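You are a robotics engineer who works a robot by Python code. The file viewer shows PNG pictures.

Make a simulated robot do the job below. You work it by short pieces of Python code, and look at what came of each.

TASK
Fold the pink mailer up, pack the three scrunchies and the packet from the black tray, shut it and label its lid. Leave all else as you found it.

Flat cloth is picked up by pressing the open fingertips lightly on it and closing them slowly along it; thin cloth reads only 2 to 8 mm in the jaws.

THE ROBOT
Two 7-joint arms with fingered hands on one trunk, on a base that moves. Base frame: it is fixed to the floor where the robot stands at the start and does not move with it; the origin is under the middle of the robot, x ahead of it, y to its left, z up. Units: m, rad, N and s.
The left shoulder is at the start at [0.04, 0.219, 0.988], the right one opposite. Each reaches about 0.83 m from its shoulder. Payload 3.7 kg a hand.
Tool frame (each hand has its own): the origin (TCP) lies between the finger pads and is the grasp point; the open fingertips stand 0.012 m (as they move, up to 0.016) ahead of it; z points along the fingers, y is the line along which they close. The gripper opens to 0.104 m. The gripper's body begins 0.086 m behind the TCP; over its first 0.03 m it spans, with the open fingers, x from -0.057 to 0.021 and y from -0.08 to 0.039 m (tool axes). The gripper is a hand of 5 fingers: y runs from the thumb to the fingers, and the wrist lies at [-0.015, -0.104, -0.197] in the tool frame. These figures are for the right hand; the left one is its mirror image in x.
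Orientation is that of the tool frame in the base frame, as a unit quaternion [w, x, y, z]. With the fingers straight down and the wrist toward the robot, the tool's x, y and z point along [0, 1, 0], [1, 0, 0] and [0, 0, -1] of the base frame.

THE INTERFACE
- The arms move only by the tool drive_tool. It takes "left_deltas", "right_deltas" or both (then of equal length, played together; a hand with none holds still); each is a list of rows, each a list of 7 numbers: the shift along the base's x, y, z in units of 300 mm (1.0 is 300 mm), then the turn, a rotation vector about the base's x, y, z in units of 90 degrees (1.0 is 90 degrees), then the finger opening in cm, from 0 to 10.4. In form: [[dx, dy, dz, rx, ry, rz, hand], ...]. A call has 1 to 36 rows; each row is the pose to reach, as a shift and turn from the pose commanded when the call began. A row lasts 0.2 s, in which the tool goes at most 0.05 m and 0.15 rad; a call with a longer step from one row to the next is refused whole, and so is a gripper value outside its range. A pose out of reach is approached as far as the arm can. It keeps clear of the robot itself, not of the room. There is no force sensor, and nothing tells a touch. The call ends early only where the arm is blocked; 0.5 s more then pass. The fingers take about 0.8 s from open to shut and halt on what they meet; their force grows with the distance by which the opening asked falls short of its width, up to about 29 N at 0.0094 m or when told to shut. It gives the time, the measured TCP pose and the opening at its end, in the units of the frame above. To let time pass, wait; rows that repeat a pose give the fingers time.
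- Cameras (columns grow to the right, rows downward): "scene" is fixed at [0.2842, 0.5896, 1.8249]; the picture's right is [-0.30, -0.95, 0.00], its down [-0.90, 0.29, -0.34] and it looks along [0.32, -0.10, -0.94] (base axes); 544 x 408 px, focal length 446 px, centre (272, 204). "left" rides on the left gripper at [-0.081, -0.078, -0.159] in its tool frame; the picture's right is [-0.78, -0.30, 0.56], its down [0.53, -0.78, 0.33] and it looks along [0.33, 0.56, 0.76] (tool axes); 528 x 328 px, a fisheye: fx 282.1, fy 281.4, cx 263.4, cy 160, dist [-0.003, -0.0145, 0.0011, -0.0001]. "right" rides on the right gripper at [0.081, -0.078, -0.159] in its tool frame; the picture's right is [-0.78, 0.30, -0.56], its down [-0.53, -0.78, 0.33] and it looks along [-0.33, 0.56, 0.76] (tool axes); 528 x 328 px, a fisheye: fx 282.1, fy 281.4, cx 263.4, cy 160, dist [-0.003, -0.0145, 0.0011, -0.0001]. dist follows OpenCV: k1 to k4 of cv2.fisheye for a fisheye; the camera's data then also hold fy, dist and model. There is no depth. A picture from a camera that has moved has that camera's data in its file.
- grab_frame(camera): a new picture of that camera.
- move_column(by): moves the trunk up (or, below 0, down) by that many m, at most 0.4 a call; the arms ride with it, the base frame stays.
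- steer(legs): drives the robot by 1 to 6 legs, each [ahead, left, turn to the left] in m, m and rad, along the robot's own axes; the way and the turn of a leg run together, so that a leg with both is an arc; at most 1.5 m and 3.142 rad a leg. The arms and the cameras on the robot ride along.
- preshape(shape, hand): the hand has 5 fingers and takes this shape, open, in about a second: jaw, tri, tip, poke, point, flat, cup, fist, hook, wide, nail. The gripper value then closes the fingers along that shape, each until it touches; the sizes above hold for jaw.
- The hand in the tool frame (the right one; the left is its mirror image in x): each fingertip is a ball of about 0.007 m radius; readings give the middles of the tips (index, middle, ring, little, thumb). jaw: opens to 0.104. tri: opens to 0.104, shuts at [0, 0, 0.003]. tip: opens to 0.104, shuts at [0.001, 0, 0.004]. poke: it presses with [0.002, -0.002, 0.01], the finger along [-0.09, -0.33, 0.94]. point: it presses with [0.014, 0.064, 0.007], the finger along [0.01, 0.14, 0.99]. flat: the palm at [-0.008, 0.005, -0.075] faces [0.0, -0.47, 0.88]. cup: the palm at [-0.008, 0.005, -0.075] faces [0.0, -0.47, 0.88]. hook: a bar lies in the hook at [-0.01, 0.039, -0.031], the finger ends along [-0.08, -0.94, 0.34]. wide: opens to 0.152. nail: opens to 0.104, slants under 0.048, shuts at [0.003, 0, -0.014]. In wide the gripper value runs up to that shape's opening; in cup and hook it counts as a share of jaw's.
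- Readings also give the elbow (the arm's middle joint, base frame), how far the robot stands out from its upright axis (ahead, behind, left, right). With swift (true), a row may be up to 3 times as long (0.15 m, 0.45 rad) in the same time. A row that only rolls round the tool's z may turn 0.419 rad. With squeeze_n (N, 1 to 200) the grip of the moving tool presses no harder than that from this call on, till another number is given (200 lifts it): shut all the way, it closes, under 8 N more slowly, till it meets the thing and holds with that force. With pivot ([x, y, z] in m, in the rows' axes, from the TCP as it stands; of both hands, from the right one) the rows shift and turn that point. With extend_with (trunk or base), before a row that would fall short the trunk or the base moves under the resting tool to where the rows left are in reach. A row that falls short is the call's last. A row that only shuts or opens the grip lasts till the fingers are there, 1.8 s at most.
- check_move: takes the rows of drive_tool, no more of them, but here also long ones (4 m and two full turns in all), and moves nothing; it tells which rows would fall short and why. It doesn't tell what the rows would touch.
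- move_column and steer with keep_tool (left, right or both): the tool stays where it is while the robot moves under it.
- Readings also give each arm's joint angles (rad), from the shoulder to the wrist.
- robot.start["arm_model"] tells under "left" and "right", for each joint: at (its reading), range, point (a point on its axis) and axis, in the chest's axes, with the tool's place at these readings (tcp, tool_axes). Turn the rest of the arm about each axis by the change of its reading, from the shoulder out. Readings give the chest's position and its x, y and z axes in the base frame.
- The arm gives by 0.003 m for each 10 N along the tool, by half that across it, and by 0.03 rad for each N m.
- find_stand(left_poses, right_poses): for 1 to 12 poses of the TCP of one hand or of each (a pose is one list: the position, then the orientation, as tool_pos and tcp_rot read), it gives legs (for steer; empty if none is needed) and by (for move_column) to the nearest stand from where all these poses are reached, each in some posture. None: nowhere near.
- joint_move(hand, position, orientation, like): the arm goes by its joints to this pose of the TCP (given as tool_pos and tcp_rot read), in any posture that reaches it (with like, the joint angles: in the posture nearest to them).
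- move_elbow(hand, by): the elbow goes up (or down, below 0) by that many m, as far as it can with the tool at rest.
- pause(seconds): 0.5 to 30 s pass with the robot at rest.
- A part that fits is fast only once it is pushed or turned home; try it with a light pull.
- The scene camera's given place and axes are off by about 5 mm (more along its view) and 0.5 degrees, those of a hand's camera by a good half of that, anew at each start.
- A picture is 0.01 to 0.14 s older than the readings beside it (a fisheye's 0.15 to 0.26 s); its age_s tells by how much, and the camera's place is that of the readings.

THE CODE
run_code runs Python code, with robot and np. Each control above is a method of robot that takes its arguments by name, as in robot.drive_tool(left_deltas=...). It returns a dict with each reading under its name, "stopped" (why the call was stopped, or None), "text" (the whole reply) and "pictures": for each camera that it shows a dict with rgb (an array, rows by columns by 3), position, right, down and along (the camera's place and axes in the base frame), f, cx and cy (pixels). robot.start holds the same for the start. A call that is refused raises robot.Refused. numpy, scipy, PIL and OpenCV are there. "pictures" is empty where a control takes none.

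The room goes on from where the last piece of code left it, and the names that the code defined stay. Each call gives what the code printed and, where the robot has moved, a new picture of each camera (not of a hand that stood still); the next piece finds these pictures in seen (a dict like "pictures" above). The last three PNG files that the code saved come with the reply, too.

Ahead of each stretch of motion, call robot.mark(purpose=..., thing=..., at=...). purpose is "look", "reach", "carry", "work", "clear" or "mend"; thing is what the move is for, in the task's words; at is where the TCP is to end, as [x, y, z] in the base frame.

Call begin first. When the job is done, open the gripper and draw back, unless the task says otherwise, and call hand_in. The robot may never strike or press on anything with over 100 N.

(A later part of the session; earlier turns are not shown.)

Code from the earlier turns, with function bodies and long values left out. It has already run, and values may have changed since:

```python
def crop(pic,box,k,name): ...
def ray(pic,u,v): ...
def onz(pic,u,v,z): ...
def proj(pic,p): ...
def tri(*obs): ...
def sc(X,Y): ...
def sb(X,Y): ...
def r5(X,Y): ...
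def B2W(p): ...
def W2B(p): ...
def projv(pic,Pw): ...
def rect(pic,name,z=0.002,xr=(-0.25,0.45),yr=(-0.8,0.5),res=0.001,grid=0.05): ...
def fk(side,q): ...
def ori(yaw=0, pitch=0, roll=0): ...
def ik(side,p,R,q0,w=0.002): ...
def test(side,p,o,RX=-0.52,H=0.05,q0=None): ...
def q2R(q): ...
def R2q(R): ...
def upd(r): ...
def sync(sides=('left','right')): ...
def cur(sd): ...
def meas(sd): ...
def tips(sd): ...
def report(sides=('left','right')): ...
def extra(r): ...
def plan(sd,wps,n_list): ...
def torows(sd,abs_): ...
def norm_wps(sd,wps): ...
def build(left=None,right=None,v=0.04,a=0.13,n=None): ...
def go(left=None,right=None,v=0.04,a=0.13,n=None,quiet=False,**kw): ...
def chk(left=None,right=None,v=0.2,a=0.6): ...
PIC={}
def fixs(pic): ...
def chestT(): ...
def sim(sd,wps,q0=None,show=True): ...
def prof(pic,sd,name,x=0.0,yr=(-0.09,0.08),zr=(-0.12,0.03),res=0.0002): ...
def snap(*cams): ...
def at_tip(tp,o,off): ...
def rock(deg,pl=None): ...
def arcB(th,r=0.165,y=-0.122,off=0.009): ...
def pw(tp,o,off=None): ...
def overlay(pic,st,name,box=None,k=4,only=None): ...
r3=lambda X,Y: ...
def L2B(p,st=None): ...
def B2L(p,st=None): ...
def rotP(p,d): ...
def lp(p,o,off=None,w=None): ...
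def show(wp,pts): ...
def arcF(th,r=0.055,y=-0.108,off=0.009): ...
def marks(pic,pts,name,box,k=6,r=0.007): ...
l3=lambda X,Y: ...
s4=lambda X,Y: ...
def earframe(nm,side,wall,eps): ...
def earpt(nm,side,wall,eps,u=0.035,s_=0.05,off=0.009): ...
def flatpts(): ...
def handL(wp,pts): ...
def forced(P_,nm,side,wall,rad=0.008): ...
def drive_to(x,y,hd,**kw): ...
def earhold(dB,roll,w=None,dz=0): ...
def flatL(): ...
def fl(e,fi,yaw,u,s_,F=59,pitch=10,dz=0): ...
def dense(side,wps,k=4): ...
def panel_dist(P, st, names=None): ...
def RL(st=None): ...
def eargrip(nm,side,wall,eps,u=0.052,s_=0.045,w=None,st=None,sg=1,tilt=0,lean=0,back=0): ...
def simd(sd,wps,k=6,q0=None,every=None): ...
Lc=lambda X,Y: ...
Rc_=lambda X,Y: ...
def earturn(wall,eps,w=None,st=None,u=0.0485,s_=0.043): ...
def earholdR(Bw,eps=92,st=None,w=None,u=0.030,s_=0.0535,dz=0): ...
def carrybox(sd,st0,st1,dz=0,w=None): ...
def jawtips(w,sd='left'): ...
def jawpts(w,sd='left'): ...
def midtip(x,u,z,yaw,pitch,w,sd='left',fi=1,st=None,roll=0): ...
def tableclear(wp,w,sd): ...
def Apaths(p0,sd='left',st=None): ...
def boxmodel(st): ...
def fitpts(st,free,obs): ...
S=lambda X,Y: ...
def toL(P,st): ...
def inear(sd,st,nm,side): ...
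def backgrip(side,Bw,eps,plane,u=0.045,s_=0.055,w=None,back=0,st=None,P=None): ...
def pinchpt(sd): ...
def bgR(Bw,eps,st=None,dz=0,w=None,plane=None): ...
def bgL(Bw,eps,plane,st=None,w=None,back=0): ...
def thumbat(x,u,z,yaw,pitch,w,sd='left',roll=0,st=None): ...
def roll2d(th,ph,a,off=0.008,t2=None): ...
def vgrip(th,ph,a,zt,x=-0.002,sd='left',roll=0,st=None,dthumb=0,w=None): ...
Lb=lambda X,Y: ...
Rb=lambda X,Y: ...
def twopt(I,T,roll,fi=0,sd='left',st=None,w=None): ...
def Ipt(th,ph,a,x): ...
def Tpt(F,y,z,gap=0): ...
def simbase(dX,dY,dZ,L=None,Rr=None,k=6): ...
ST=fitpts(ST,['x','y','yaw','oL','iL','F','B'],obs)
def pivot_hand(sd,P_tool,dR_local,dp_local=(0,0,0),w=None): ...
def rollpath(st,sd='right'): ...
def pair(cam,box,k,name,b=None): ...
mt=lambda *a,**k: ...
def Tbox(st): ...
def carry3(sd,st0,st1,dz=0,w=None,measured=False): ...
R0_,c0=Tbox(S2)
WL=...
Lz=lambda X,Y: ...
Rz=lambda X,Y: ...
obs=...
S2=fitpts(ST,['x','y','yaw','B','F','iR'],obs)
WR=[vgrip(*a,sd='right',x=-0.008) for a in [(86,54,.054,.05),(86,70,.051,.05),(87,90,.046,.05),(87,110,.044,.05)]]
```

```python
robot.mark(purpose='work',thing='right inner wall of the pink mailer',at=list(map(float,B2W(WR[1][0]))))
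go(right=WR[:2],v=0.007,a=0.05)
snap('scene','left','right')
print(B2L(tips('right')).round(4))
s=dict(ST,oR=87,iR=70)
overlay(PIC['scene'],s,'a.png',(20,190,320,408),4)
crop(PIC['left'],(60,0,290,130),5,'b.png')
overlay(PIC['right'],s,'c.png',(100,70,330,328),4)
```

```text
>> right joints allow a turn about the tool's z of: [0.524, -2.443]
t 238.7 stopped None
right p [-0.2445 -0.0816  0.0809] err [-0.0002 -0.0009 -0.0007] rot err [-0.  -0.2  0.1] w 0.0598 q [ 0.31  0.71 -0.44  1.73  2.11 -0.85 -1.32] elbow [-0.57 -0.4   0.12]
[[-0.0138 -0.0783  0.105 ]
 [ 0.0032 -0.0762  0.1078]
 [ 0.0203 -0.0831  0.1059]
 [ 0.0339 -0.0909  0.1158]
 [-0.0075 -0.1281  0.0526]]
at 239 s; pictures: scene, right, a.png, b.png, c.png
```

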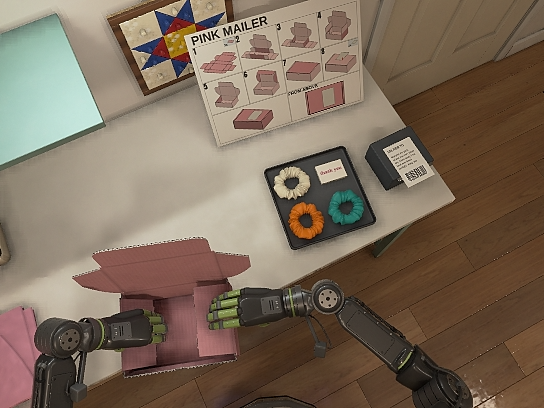

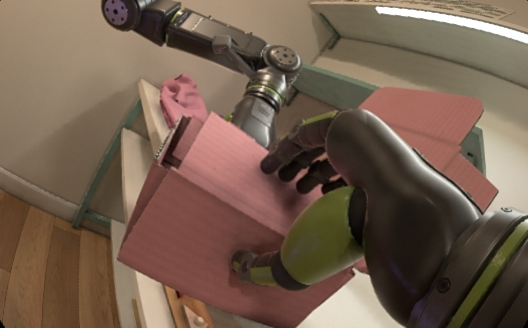

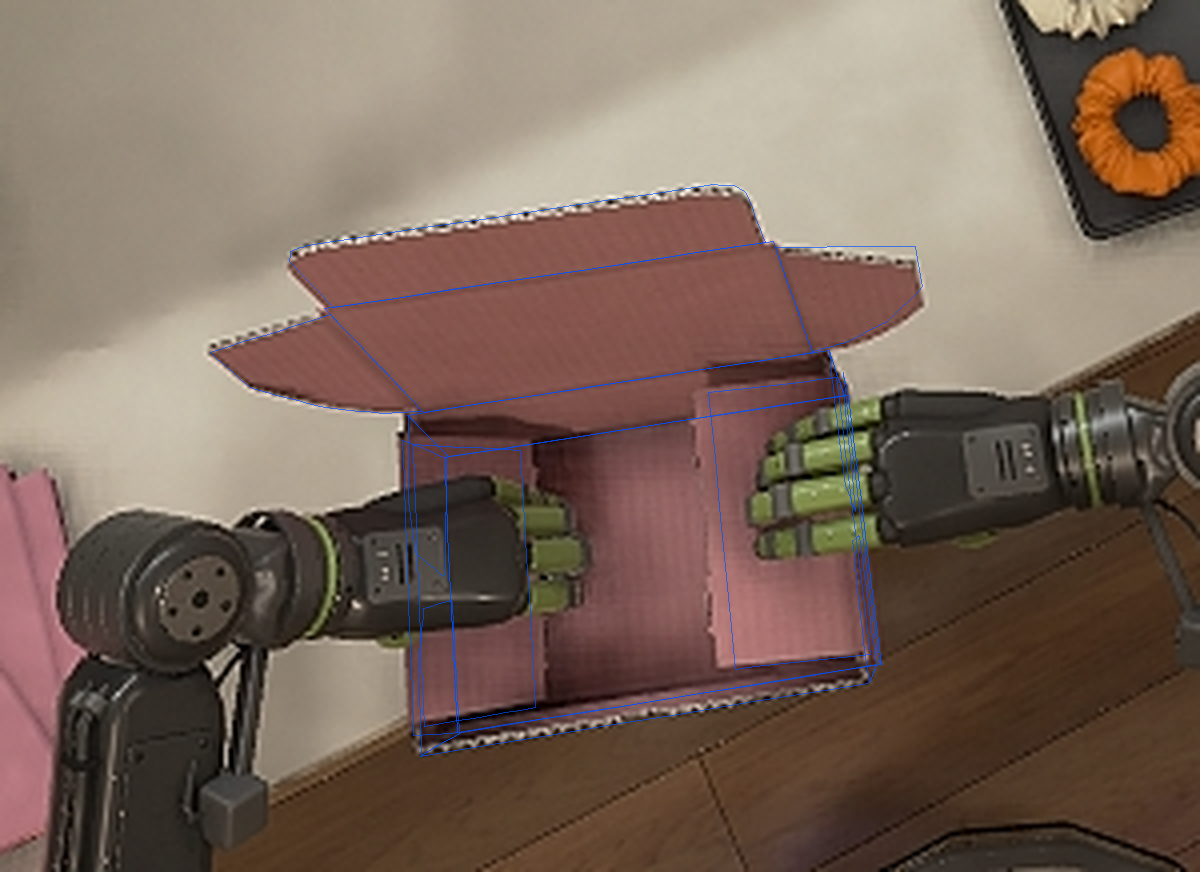

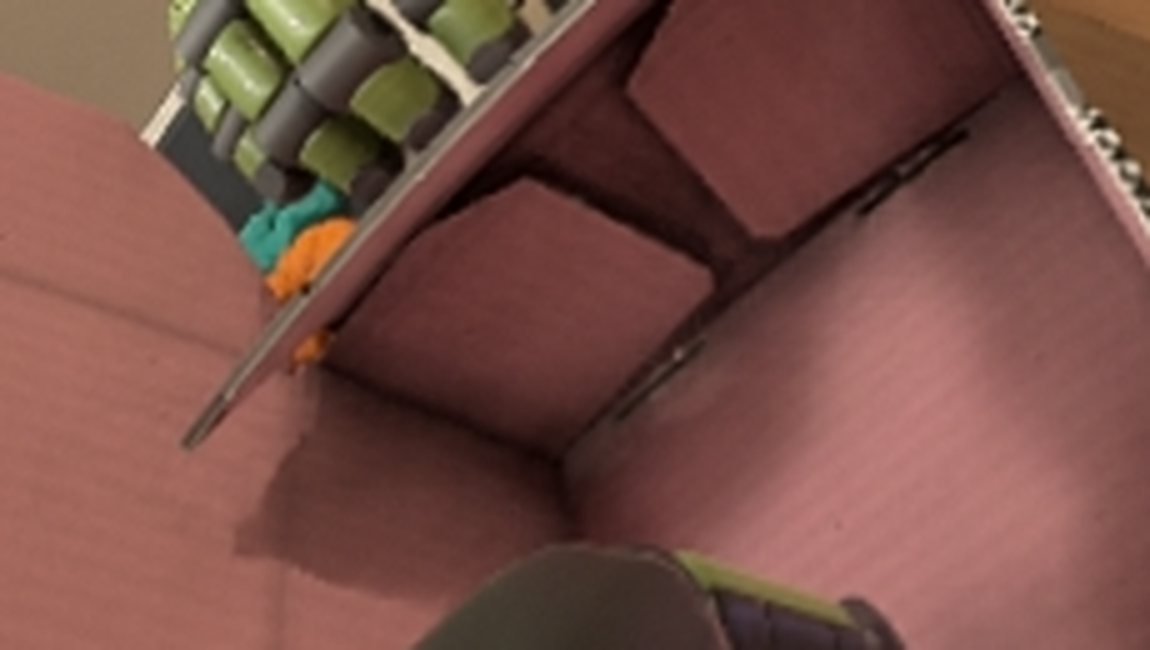

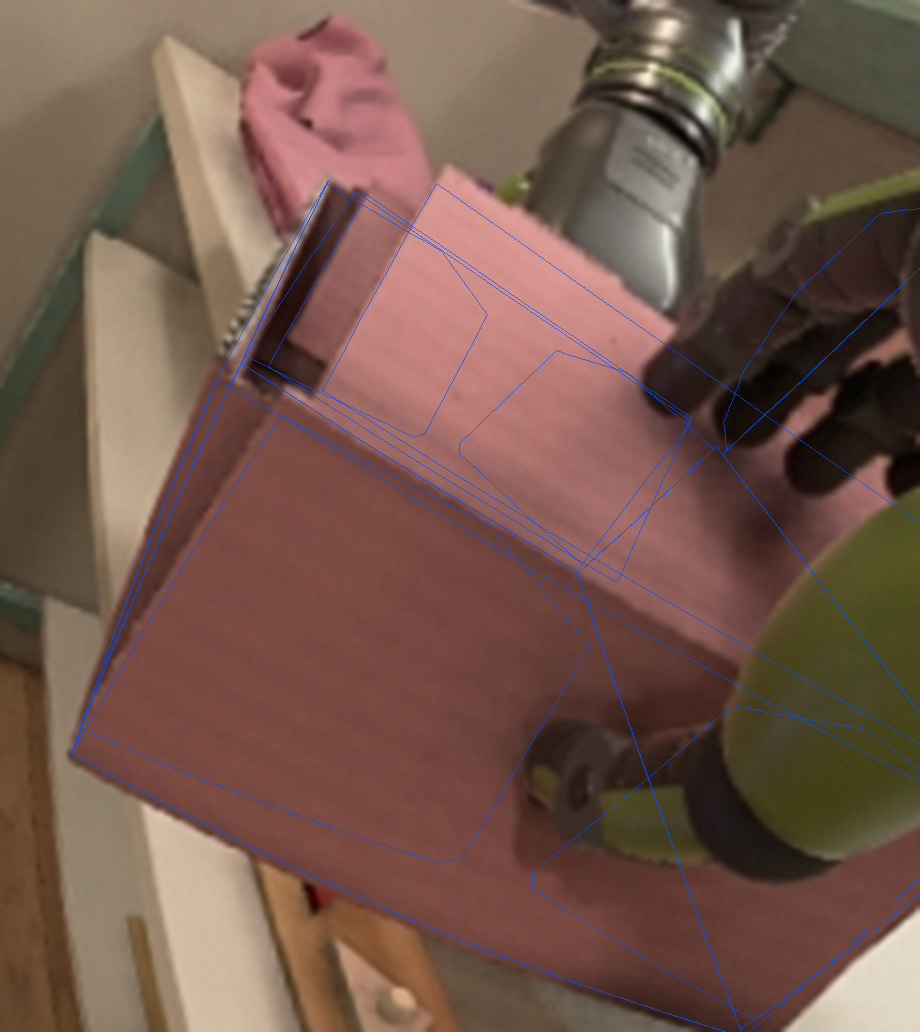

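```python
before={k:dict(v) for k,v in PIC.items()}
WR=[vgrip(*a,sd='right',x=-0.008) for a in [(88,88,.046,.05),(88,102,.045,.05)]]
robot.mark(purpose='work',thing='right inner wall of the pink mailer',at=list(map(float,B2W(WR[1][0]))))
go(right=WR,v=0.006,a=0.07)
snap('scene','left','right')
print(B2L(tips('right')).round(4))
s=dict(ST,oR=88,iR=102)
overlay(PIC['scene'],s,'a.png',(20,190,320,408),4)
crop(PIC['left'],(60,0,290,130),5,'b.png')
overlay(PIC['right'],s,'c.png',(100,70,330,328),4)
```

```text
(88, 88, 0.046) finger [0.047  0.0925] thumb [-0.0098  0.05  ] w 5.59 pitch 36.8
(88, 102, 0.045) finger [0.048  0.0808] thumb [-0.0098  0.05  ] w 5.04 pitch 28.1
>> right joints allow a turn about the tool's z of: [2.094, -2.793]
t 240.4 stopped None
right p [-0.2432 -0.0756  0.0687] err [-0.0004  0.0006  0.0014] rot err [ 0.3 -0.1 -0. ] w 0.0513 q [ 0.58  0.82 -0.73  1.82  1.72 -0.82 -0.83] elbow [-0.52 -0.43  0.16]
[[-0.0149 -0.0693  0.0797]
 [ 0.0018 -0.0677  0.0823]
 [ 0.0192 -0.0727  0.0823]
 [ 0.0331 -0.0762  0.0946]
 [-0.0088 -0.1271  0.0515]]
at 240 s; pictures: scene, right, a.png, b.png, c.png
```

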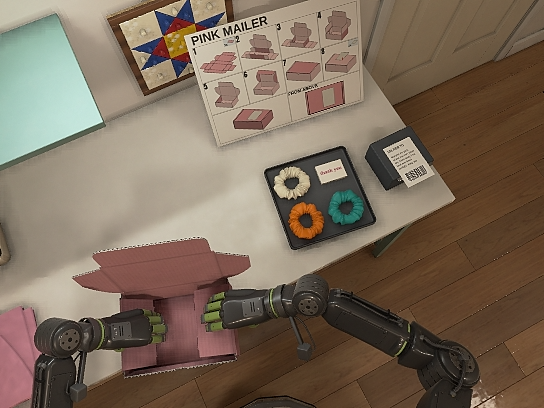

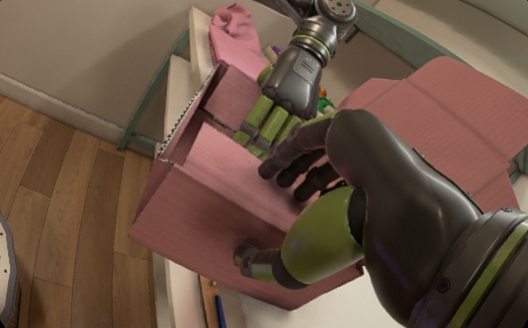

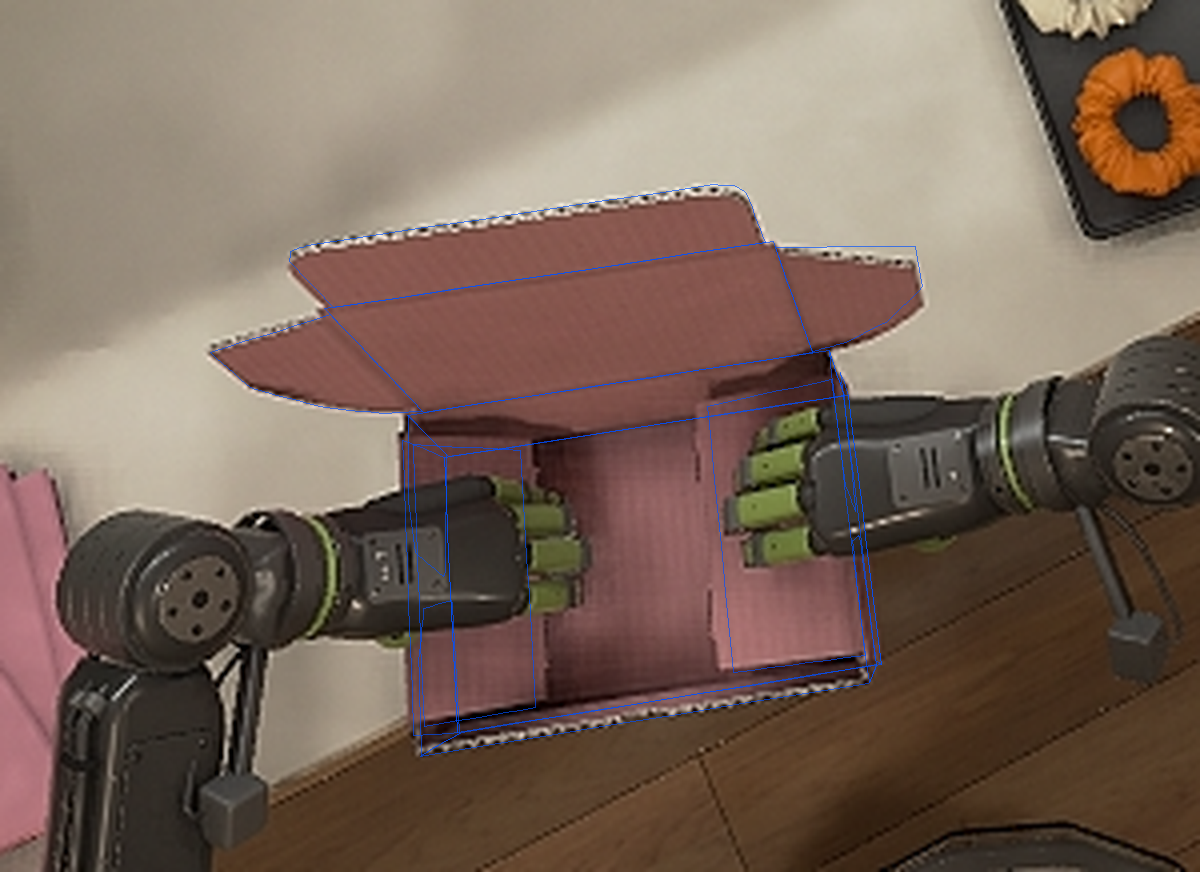

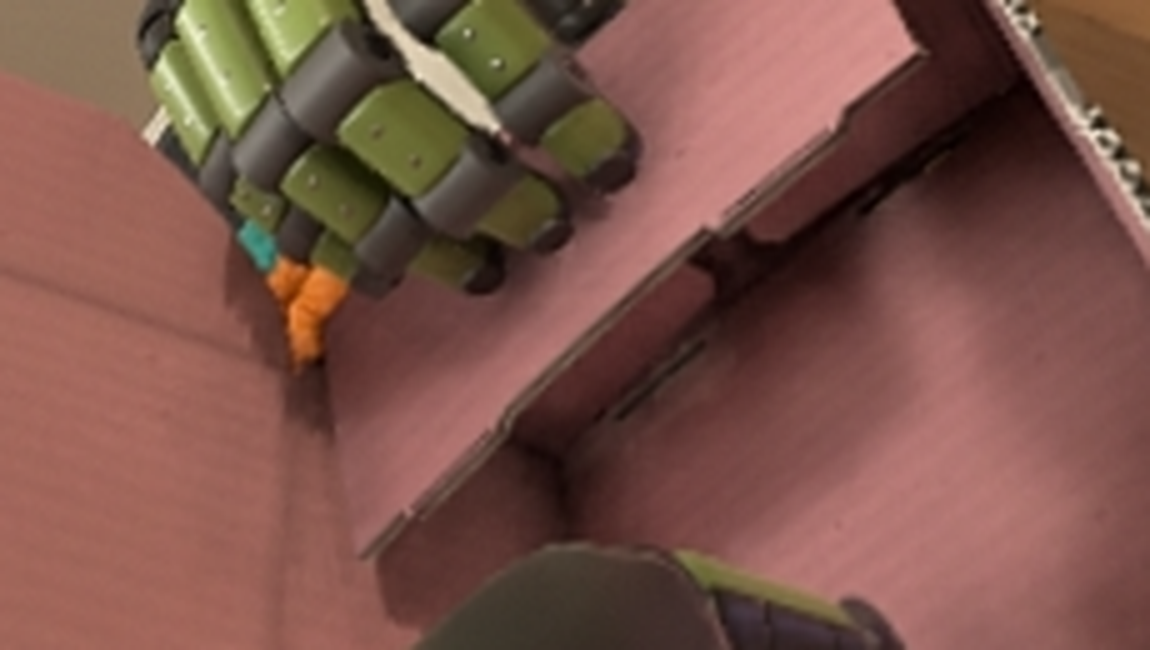

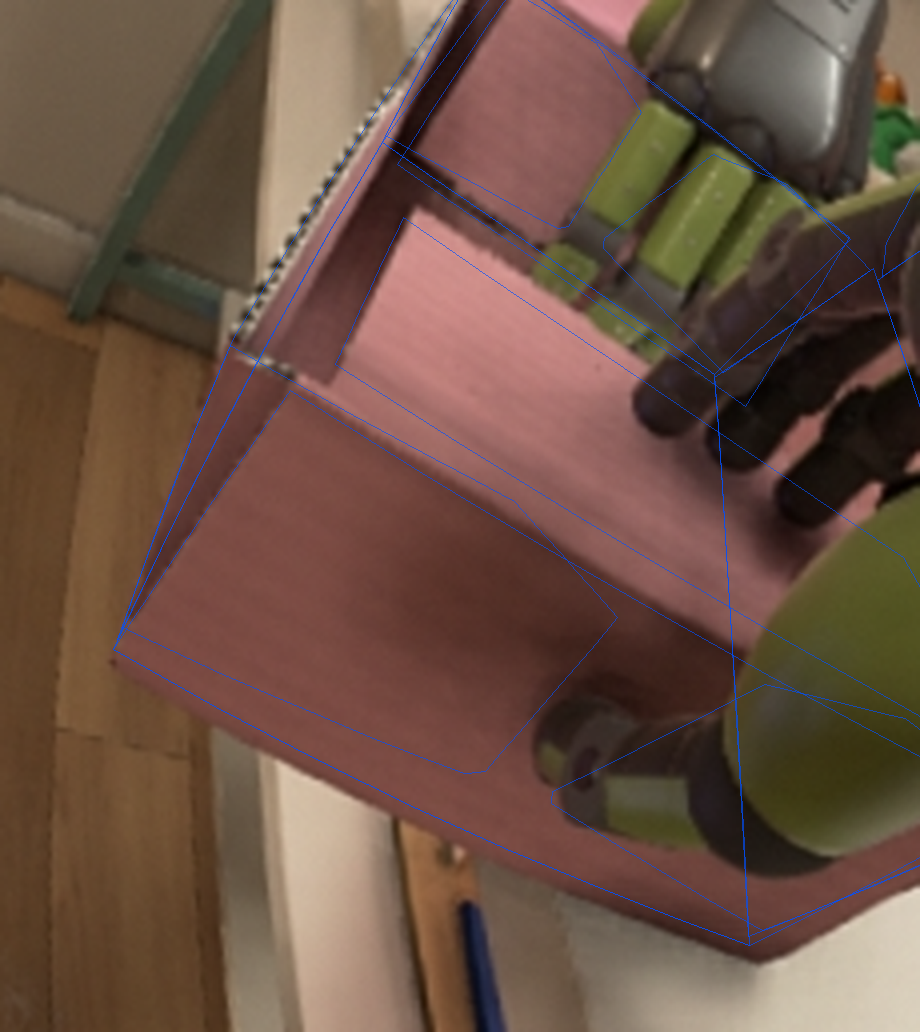

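```python
WR=[vgrip(*a,sd='right',x=-0.008) for a in [(89,118,.045,.05),(89,135,.044,.048)]]
robot.mark(purpose='work',thing='right inner wall of the pink mailer',at=list(map(float,B2W(WR[1][0]))))
go(right=WR,v=0.006,a=0.07)
snap('scene','left','right')
print(B2L(tips('right')).round(4))
s=dict(ST,oR=89,iR=135)
overlay(PIC['scene'],s,'a.png',(20,190,320,408),4)
overlay(PIC['left'],s,'b.png',(60,0,290,130),5,only=['iR','base','F','B'])
overlay(PIC['right'],s,'c.png',(100,30,330,288),4,only=['iR','base','F','oR'])
```

```text
(89, 118, 0.045) finger [0.0479 0.0666] thumb [-0.0089  0.05  ] w 4.42 pitch 16.3
(89, 135, 0.044) finger [0.0419 0.0543] thumb [-0.0088  0.048 ] w 3.61 pitch 7.1
>> right joints allow a turn about the tool's z of: [2.967, -2.793]
t 242.1 stopped None
right p [-0.2438 -0.0775  0.0562] err [-0.0004  0.0005  0.003 ] rot err [ 0.3  0.1 -0.2] w 0.0433 q [ 0.84  0.76 -0.94  1.82  1.41 -1.07 -0.46] elbow [-0.47 -0.4   0.19]
[[-0.0148 -0.0749  0.0547]
 [ 0.0031 -0.0712  0.0561]
 [ 0.0191 -0.076   0.0585]
 [ 0.034  -0.0762  0.0713]
 [-0.0088 -0.1283  0.0501]]
at 242 s; pictures: scene, right, a.png, b.png, c.png
```

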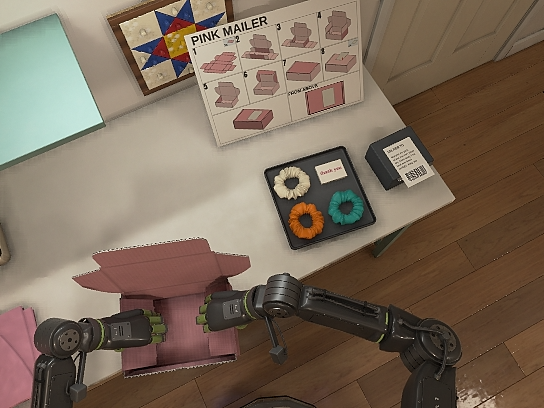

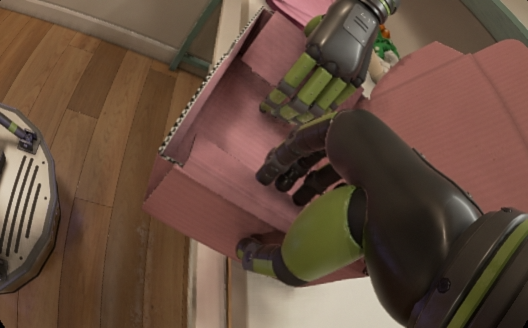

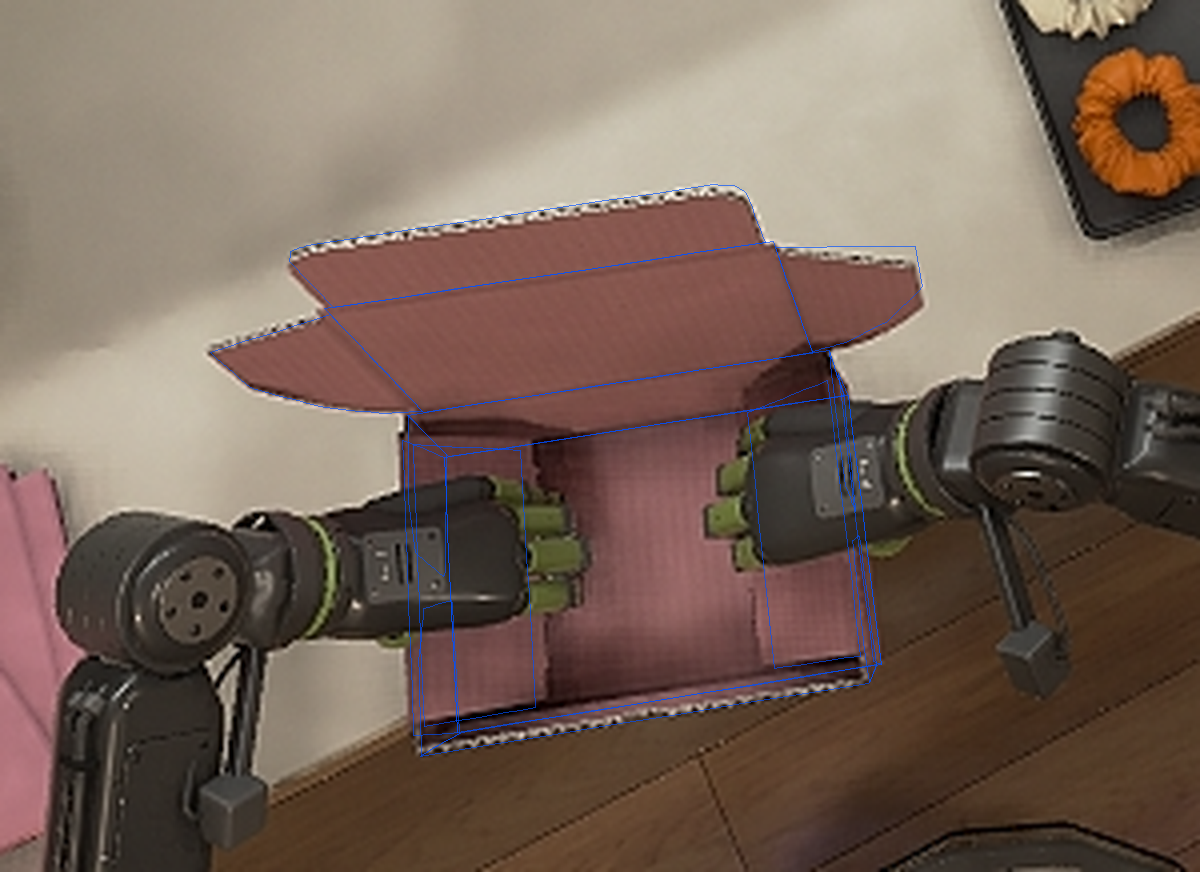

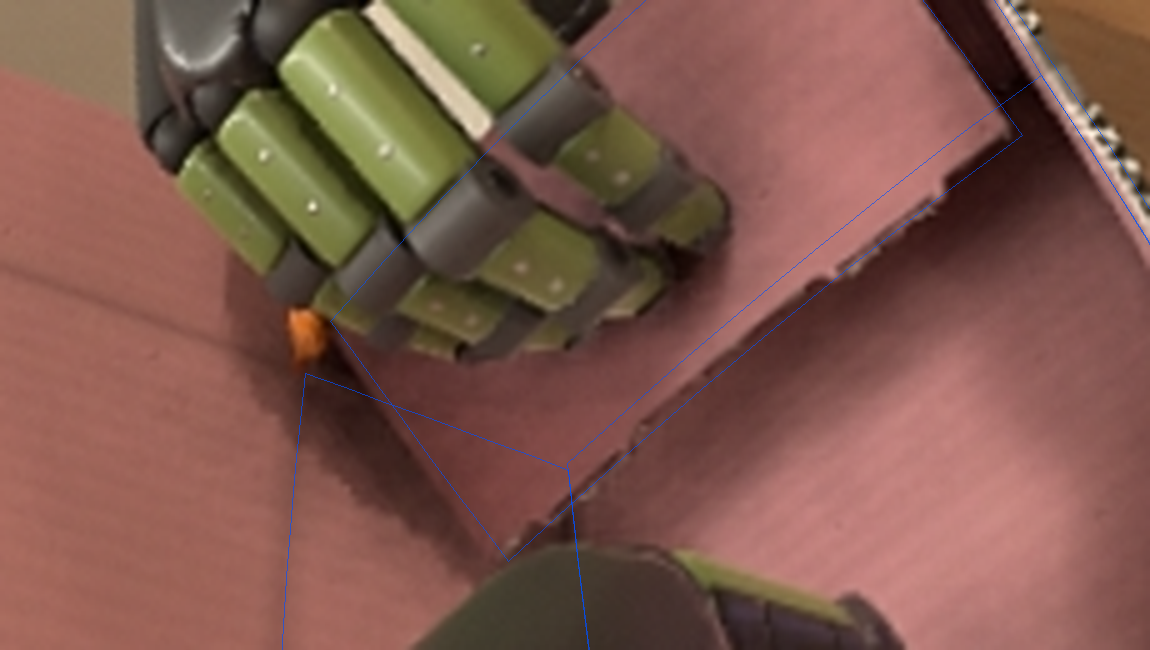

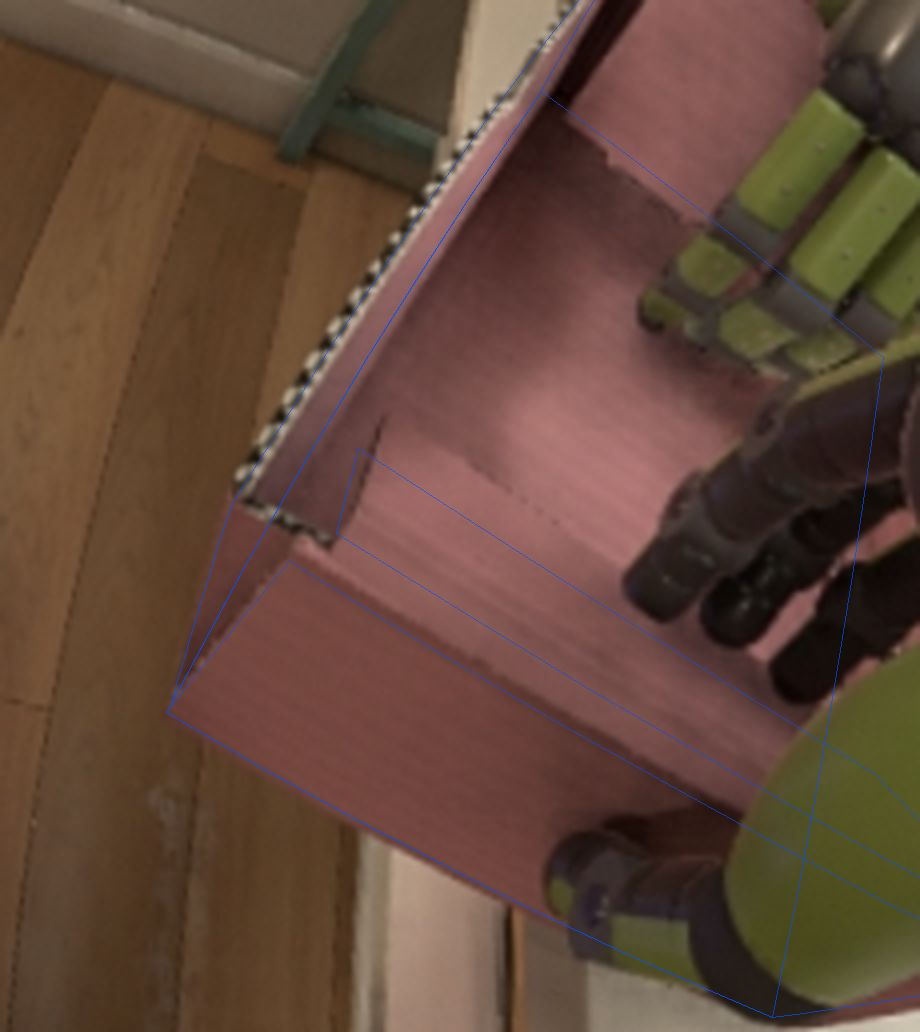

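```python
before={k:dict(v) for k,v in PIC.items()}
WR=[thumbat(-0.008,-0.008,0.049,-90,4,3.0,sd='right'),thumbat(-0.008,-0.008,0.049,-90,1,2.3,sd='right')]
for w in WR: print(handL(w,jawtips(w[2],'right'))[[0,1,4]].round(4).tolist())
robot.mark(purpose='work',thing='right inner wall of the pink mailer',at=list(map(float,B2W(WR[1][0]))))
go(right=WR,v=0.006,a=0.07,n=[2,2])
snap('scene','left','right')
print(B2L(tips('right')).round(4))
s=dict(ST,oR=90,iR=152)
overlay(PIC['scene'],s,'a.png',(20,190,320,408),4)
overlay(PIC['left'],s,'b.png',(60,0,290,130),5,only=['iR','base','F','B'])
crop(PIC['right'],(120,110,260,250),7,'c.png')
```

```text
[[-0.014, -0.0825, 0.0511], [0.003, -0.0825, 0.0506], [-0.008, -0.1275, 0.049]]
[[-0.014, -0.0895, 0.0487], [0.003, -0.0895, 0.0482], [-0.008, -0.1275, 0.049]]
>> right joints allow a turn about the tool's z of: [1.745, -2.793]
t 243.2 stopped None
right p [-0.2447 -0.0805  0.0546] err [0.0003 0.0025 0.0028] rot err [ 0.4 -0.3 -0. ] w 0.0417 q [ 0.89  0.74 -0.97  1.82  1.37 -1.15 -0.41] elbow [-0.46 -0.4   0.2 ]
[[-0.0143 -0.0776  0.0513]
 [ 0.003  -0.0743  0.0519]
 [ 0.0195 -0.0795  0.0559]
 [ 0.0339 -0.078   0.0676]
 [-0.0087 -0.1305  0.0513]]
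at 243 s; pictures: scene, right, a.png, b.png, c.png
```

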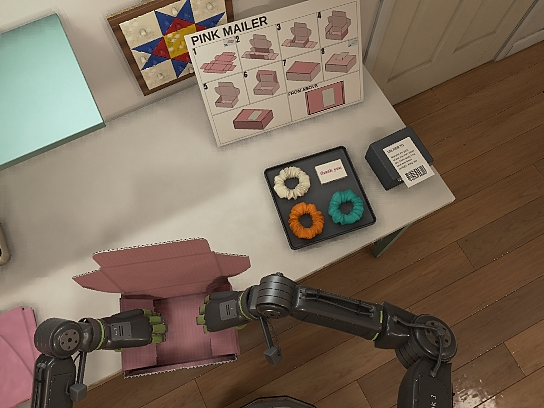

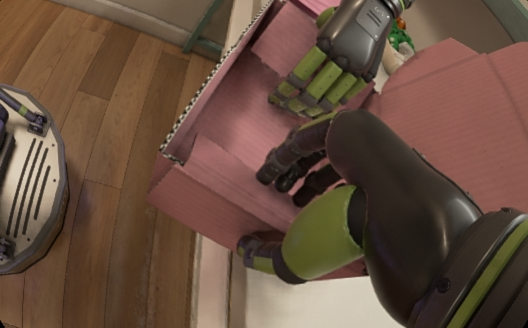

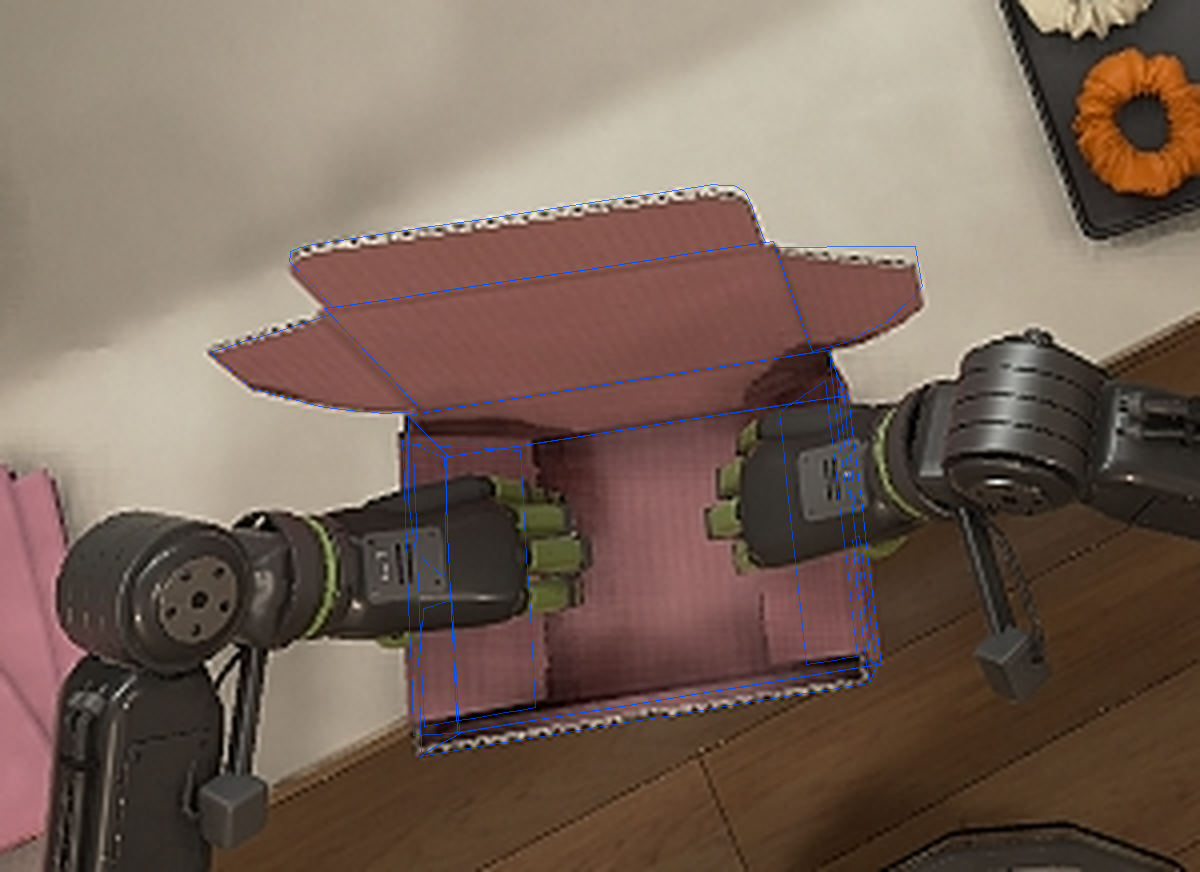

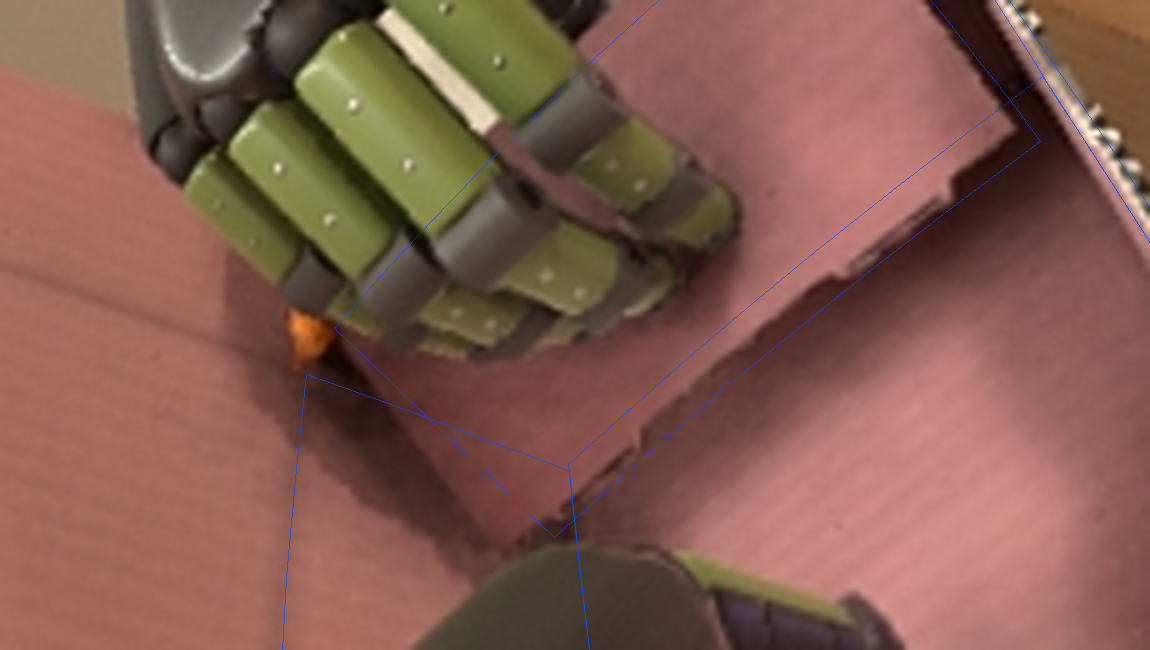

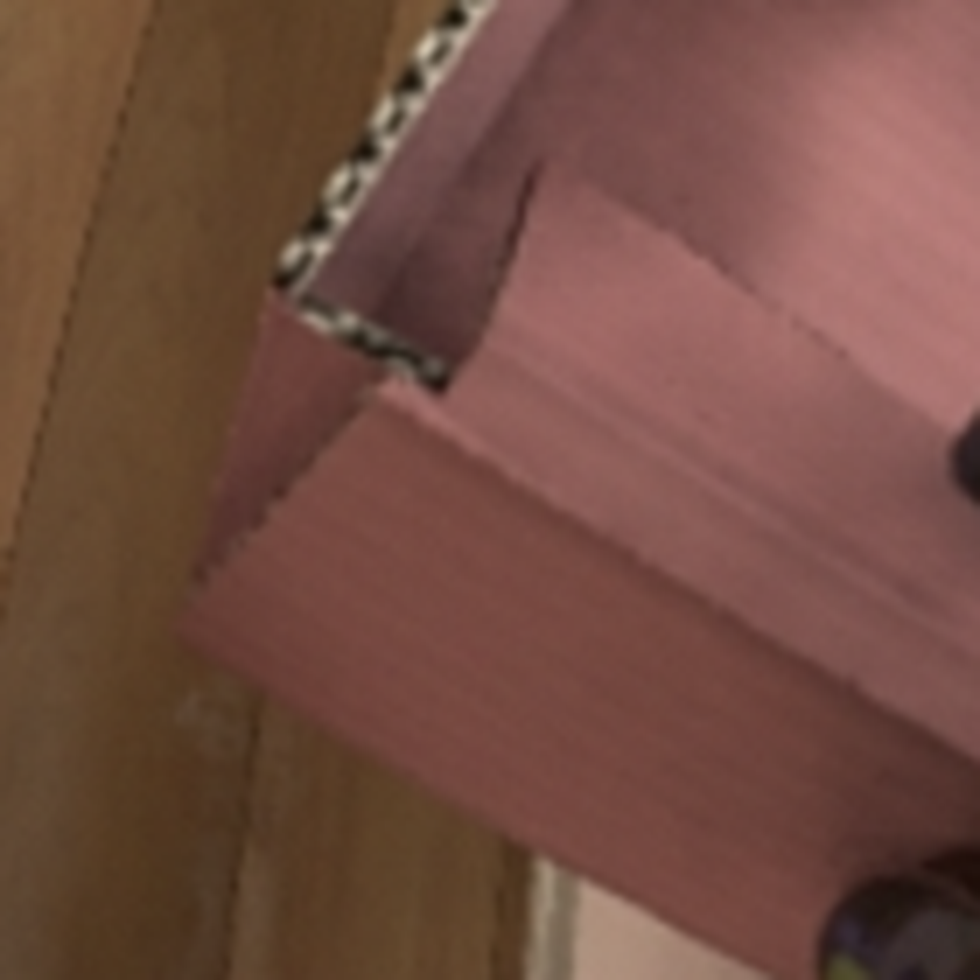

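```python
ST.update(oR=89,iR=135,iL=130)
WL=[thumbat(-0.009,-0.011,0.019,-87,-3,7.6),thumbat(-0.011,-0.017,0.023,-87,2,10.4),thumbat(-0.013,-0.066,0.045,-85,6,10.4),thumbat(-0.016,-0.07,0.085,-82,12,10.4),thumbat(-0.025,-0.07,0.125,-75,18,10.4)]
for w in WL:
    P,Rd=jawpts(w[2],'left');Q=handL(w,P);print(Q[[7,11,28,31,32]].round(3).tolist(),tableclear(w,w[2],'left')[2])
simd('left',WL)
pr,Rr_=meas('right')
robot.mark(purpose='mend',thing='pink mailer (let go of its left side)',at=list(map(float,B2W(WL[-1][0]))))
go(left=WL,right=[(pr,Rr_,0)],v=[0.01,0.01,0.016,0.025,0.035],n=[2,2,None,None,None])
snap('scene','left','right')
overlay(PIC['scene'],dict(ST,oL=55,iL=100),'a.png',(20,190,320,408),4)
crop(PIC['left'],(0,0,528,328),2,'b.png')
crop(PIC['right'],(0,0,528,328),2,'c.png')
```

```text
[[0.007, 0.04, 0.013], [0.007, 0.024, 0.058], [-0.009, 0.13, 0.019], [-0.015, 0.129, 0.074], [-0.017, 0.126, 0.096]] 0.16
[[0.006, 0.018, 0.026], [0.006, 0.015, 0.073], [-0.011, 0.137, 0.023], [-0.017, 0.131, 0.078], [-0.019, 0.127, 0.101]] 0.156
[[0.008, 0.068, 0.056], [0.008, 0.068, 0.103], [-0.013, 0.186, 0.045], [-0.019, 0.184, 0.1], [-0.021, 0.181, 0.123]] 0.111
[[0.011, 0.075, 0.108], [0.01, 0.08, 0.155], [-0.016, 0.19, 0.085], [-0.023, 0.193, 0.14], [-0.025, 0.193, 0.163]] 0.118
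[[0.015, 0.083, 0.16], [0.012, 0.092, 0.207], [-0.025, 0.19, 0.125], [-0.033, 0.198, 0.179], [-0.036, 0.2, 0.202]] 0.138
left [-0.184  0.1    0.019] [ 0.94  0.31 -0.76  1.17  1.35 -1.6  -1.24] e 0.0 elb [-0.4   0.32  0.18] wr [-0.15  0.19  0.22]
left [-0.188  0.093  0.028] [ 0.92  0.31 -0.72  1.17  1.41 -1.6  -1.26] e 0.0 elb [-0.41  0.32  0.17] wr [-0.14  0.2   0.22]
left [-0.172  0.14   0.054] [ 0.96  0.38 -0.64  1.1   1.49 -1.66 -1.33] e 0.0 elb [-0.41  0.34  0.19] wr [-0.13  0.26  0.24]
left [-0.171  0.145  0.1  ] [ 0.97  0.41 -0.56  1.14  1.58 -1.69 -1.25] e 0.0 elb [-0.41  0.35  0.19] wr [-0.13  0.28  0.27]
left [-0.172  0.149  0.146] [ 0.95  0.46 -0.46  1.26  1.65 -1.65 -1.1 ] e 0.0 elb [-0.41  0.37  0.19] wr [-0.15  0.31  0.3 ]
>> left joints allow a turn about the tool's z of: [1.745, -4.014]
>> right joints allow a turn about the tool's z of: [1.745, -2.793]
t 246.9 stopped None
left p [-0.1722  0.1495  0.1435] err [-0.0002  0.0006 -0.0024] rot err [-0.2 -0.4  0.2] w 0.1019 q [ 0.94  0.48 -0.47  1.28  1.66 -1.63 -1.09] elbow [-0.42  0.37  0.19]
right p [-0.2438 -0.08    0.0544] err [ 0.0009  0.0005 -0.0002] rot err [ 0.2  0.2 -0.1] w 0.0261 q [ 0.89  0.73 -0.97  1.82  1.37 -1.15 -0.4 ] elbow [-0.46 -0.4   0.2 ]
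at 247 s; pictures: scene, right, left, a.png, b.png, c.png
```

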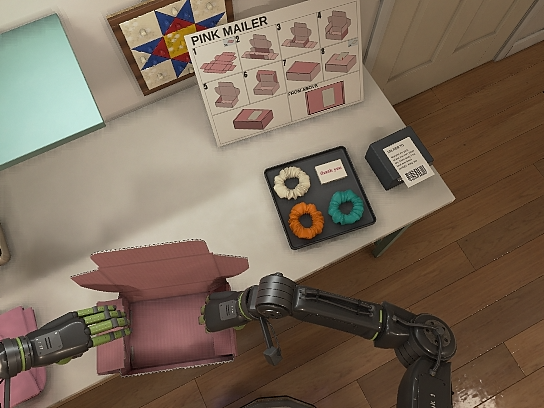

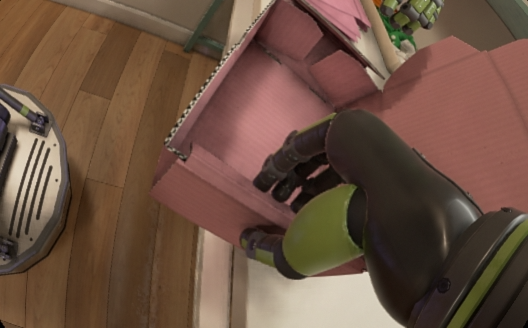

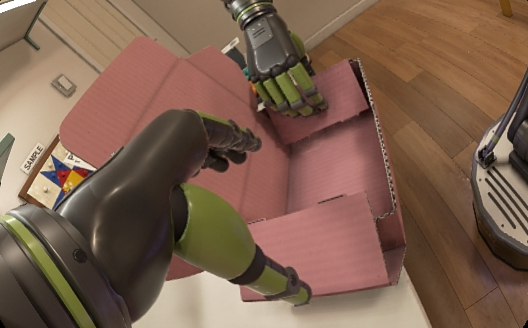

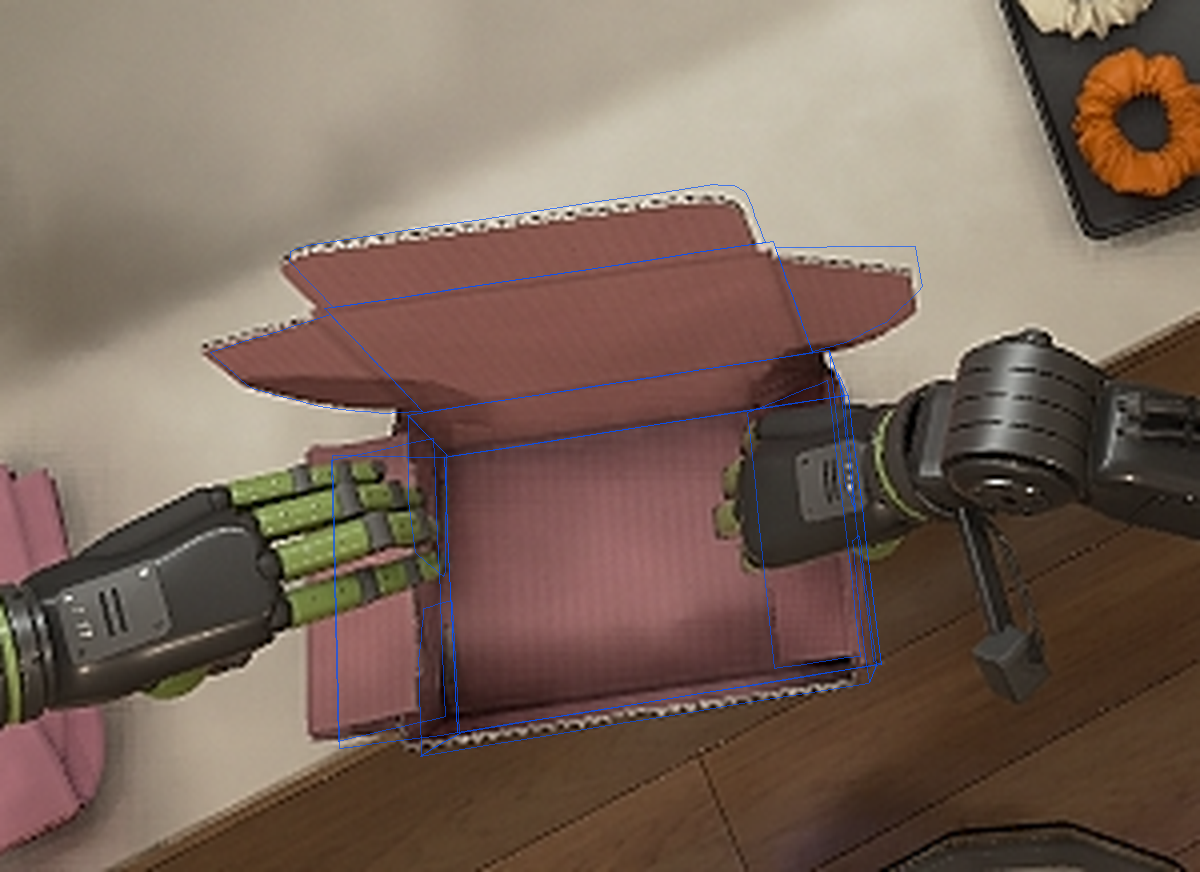

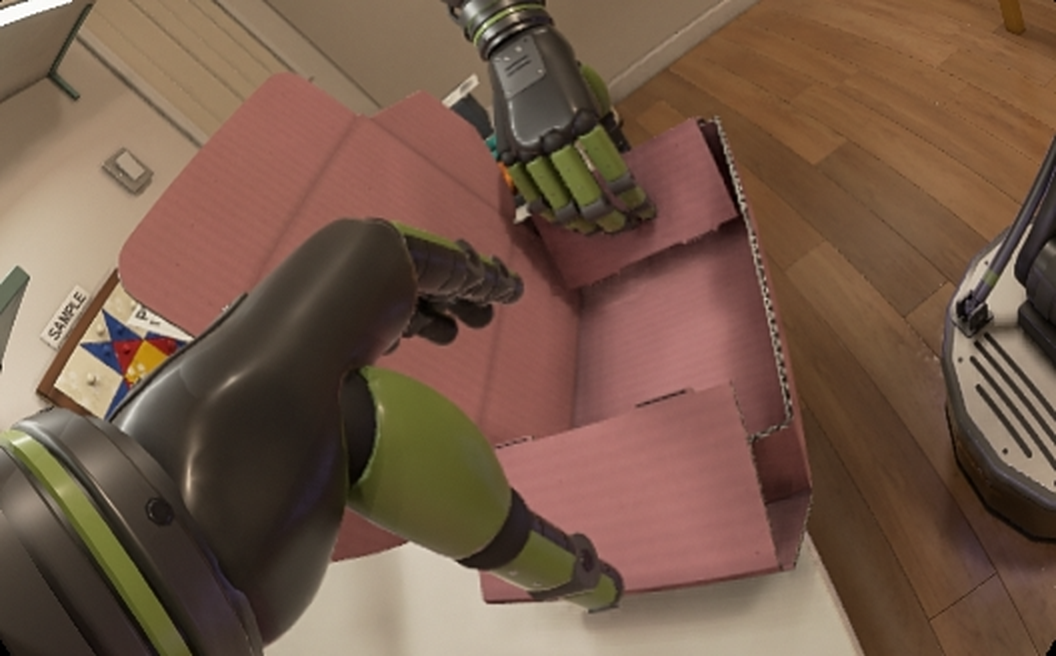

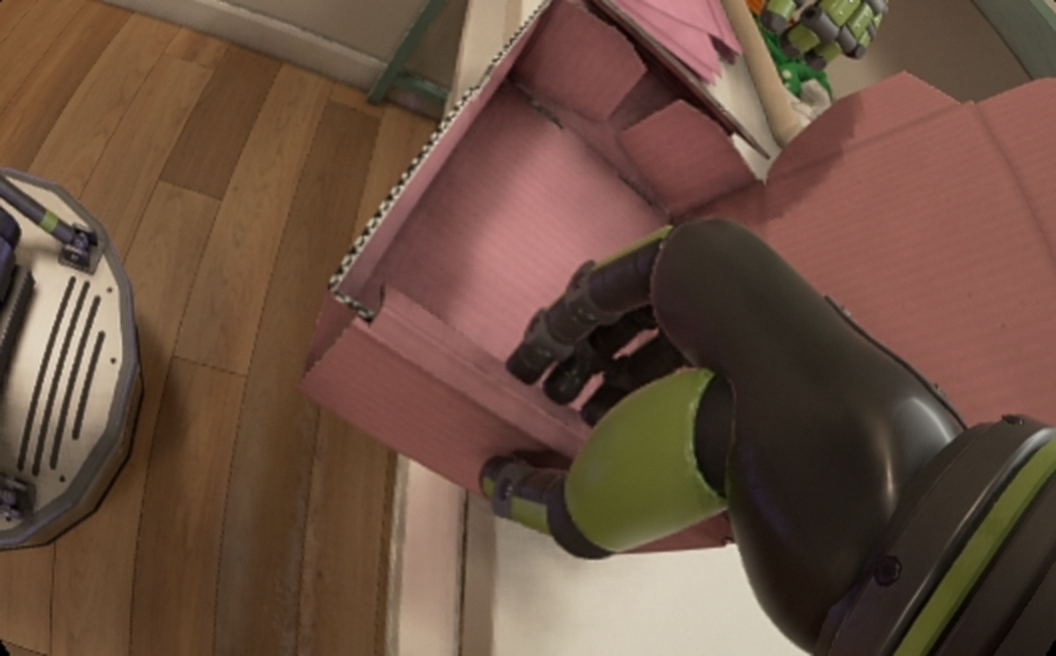

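```python
obs=[(*S(203,349),'dL',4),(*S(405,748),'F',2),(*S(858,681),'F',3),(*S(826,353),'B',3),(*S(395,410),'B',2),(*S(309,446),'oL',2),(*S(310,738),'oL',3),
(*Lc(718,117),'F',3),(*Lc(792,420),'F',2),(*Lc(812,490),'oL',0),(*Lc(795,568),'oL',3),(*Lc(484,602),'oL',2),(*Lc(731,381),'iL',3),(*Lc(738,215),'iR',3),(*Lc(570,290),'iR',2),(*Lc(697,119),'iR',0),(*Lc(358,116),'lid',3),
(*Rc_(302,383),'oR',0),(*Rc_(331,288),'F',3),(*Rc_(357,317),'oR',3),(*Rc_(513,78),'base',3),(*Rc_(671,219),'base',2),(*Rc_(766,183),'B',2),(*Rc_(384,285),'iR',3),(*Rc_(973,102),'lid',2)]
S2=fitpts(dict(ST,oL=45,iL=105,iR=148),['x','y','z','yaw','rx','ry','B','F','oR','iR','oL','iL'],obs)
R0_,c0=Tbox(S2);print('tips in box frame',((tips('right')-c0)@R0_).round(4))
overlay(PIC['left'],S2,'b.png',(230,30,420,320),4,only=['iR','oR','base','F','B','iL','oL'])
crop(PIC['right'],(140,115,240,215),10,'c.png')
crop(PIC['left'],(320,45,380,125),12,'a.png')
```

```text
{'x': -0.1999, 'y': 0.0203, 'z': 0.0039, 'yaw': -18.9057, 'rx': 0.1631, 'ry': -0.576, 'B': 80.1211, 'F': 81.9494, 'oR': 87.9823, 'iR': 145.6635, 'oL': 47.273, 'iL': 106.9097} res [-0.6  0.   0.7  0.5  0.   0.8 -0.6 -0.6  1.1 -0.2  1.   1.   1.5  1.1 -1.  -0.5 -1.1 -0.6 -1.4  1.7 -2.1 -0.   0.8  0.5 -0.   0.1  0.3  1.4  0.3
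  0.7 -0.5  1.1 -0.9 -1.  -0.5  1.   0.1 -1.6 -0.3  0.7 -4.9 -0.3  0.9 -1.  -0.9 -1.6 -0.9 -0.5  0.5  0.4]
tips in box frame [[-0.0155 -0.0877  0.0474]
 [ 0.0027 -0.0852  0.0488]
 [ 0.0196 -0.0886  0.0512]
 [ 0.0335 -0.0885  0.0629]
 [-0.0089 -0.1281  0.0473]]
at 247 s; pictures: b.png, c.png, a.png
```

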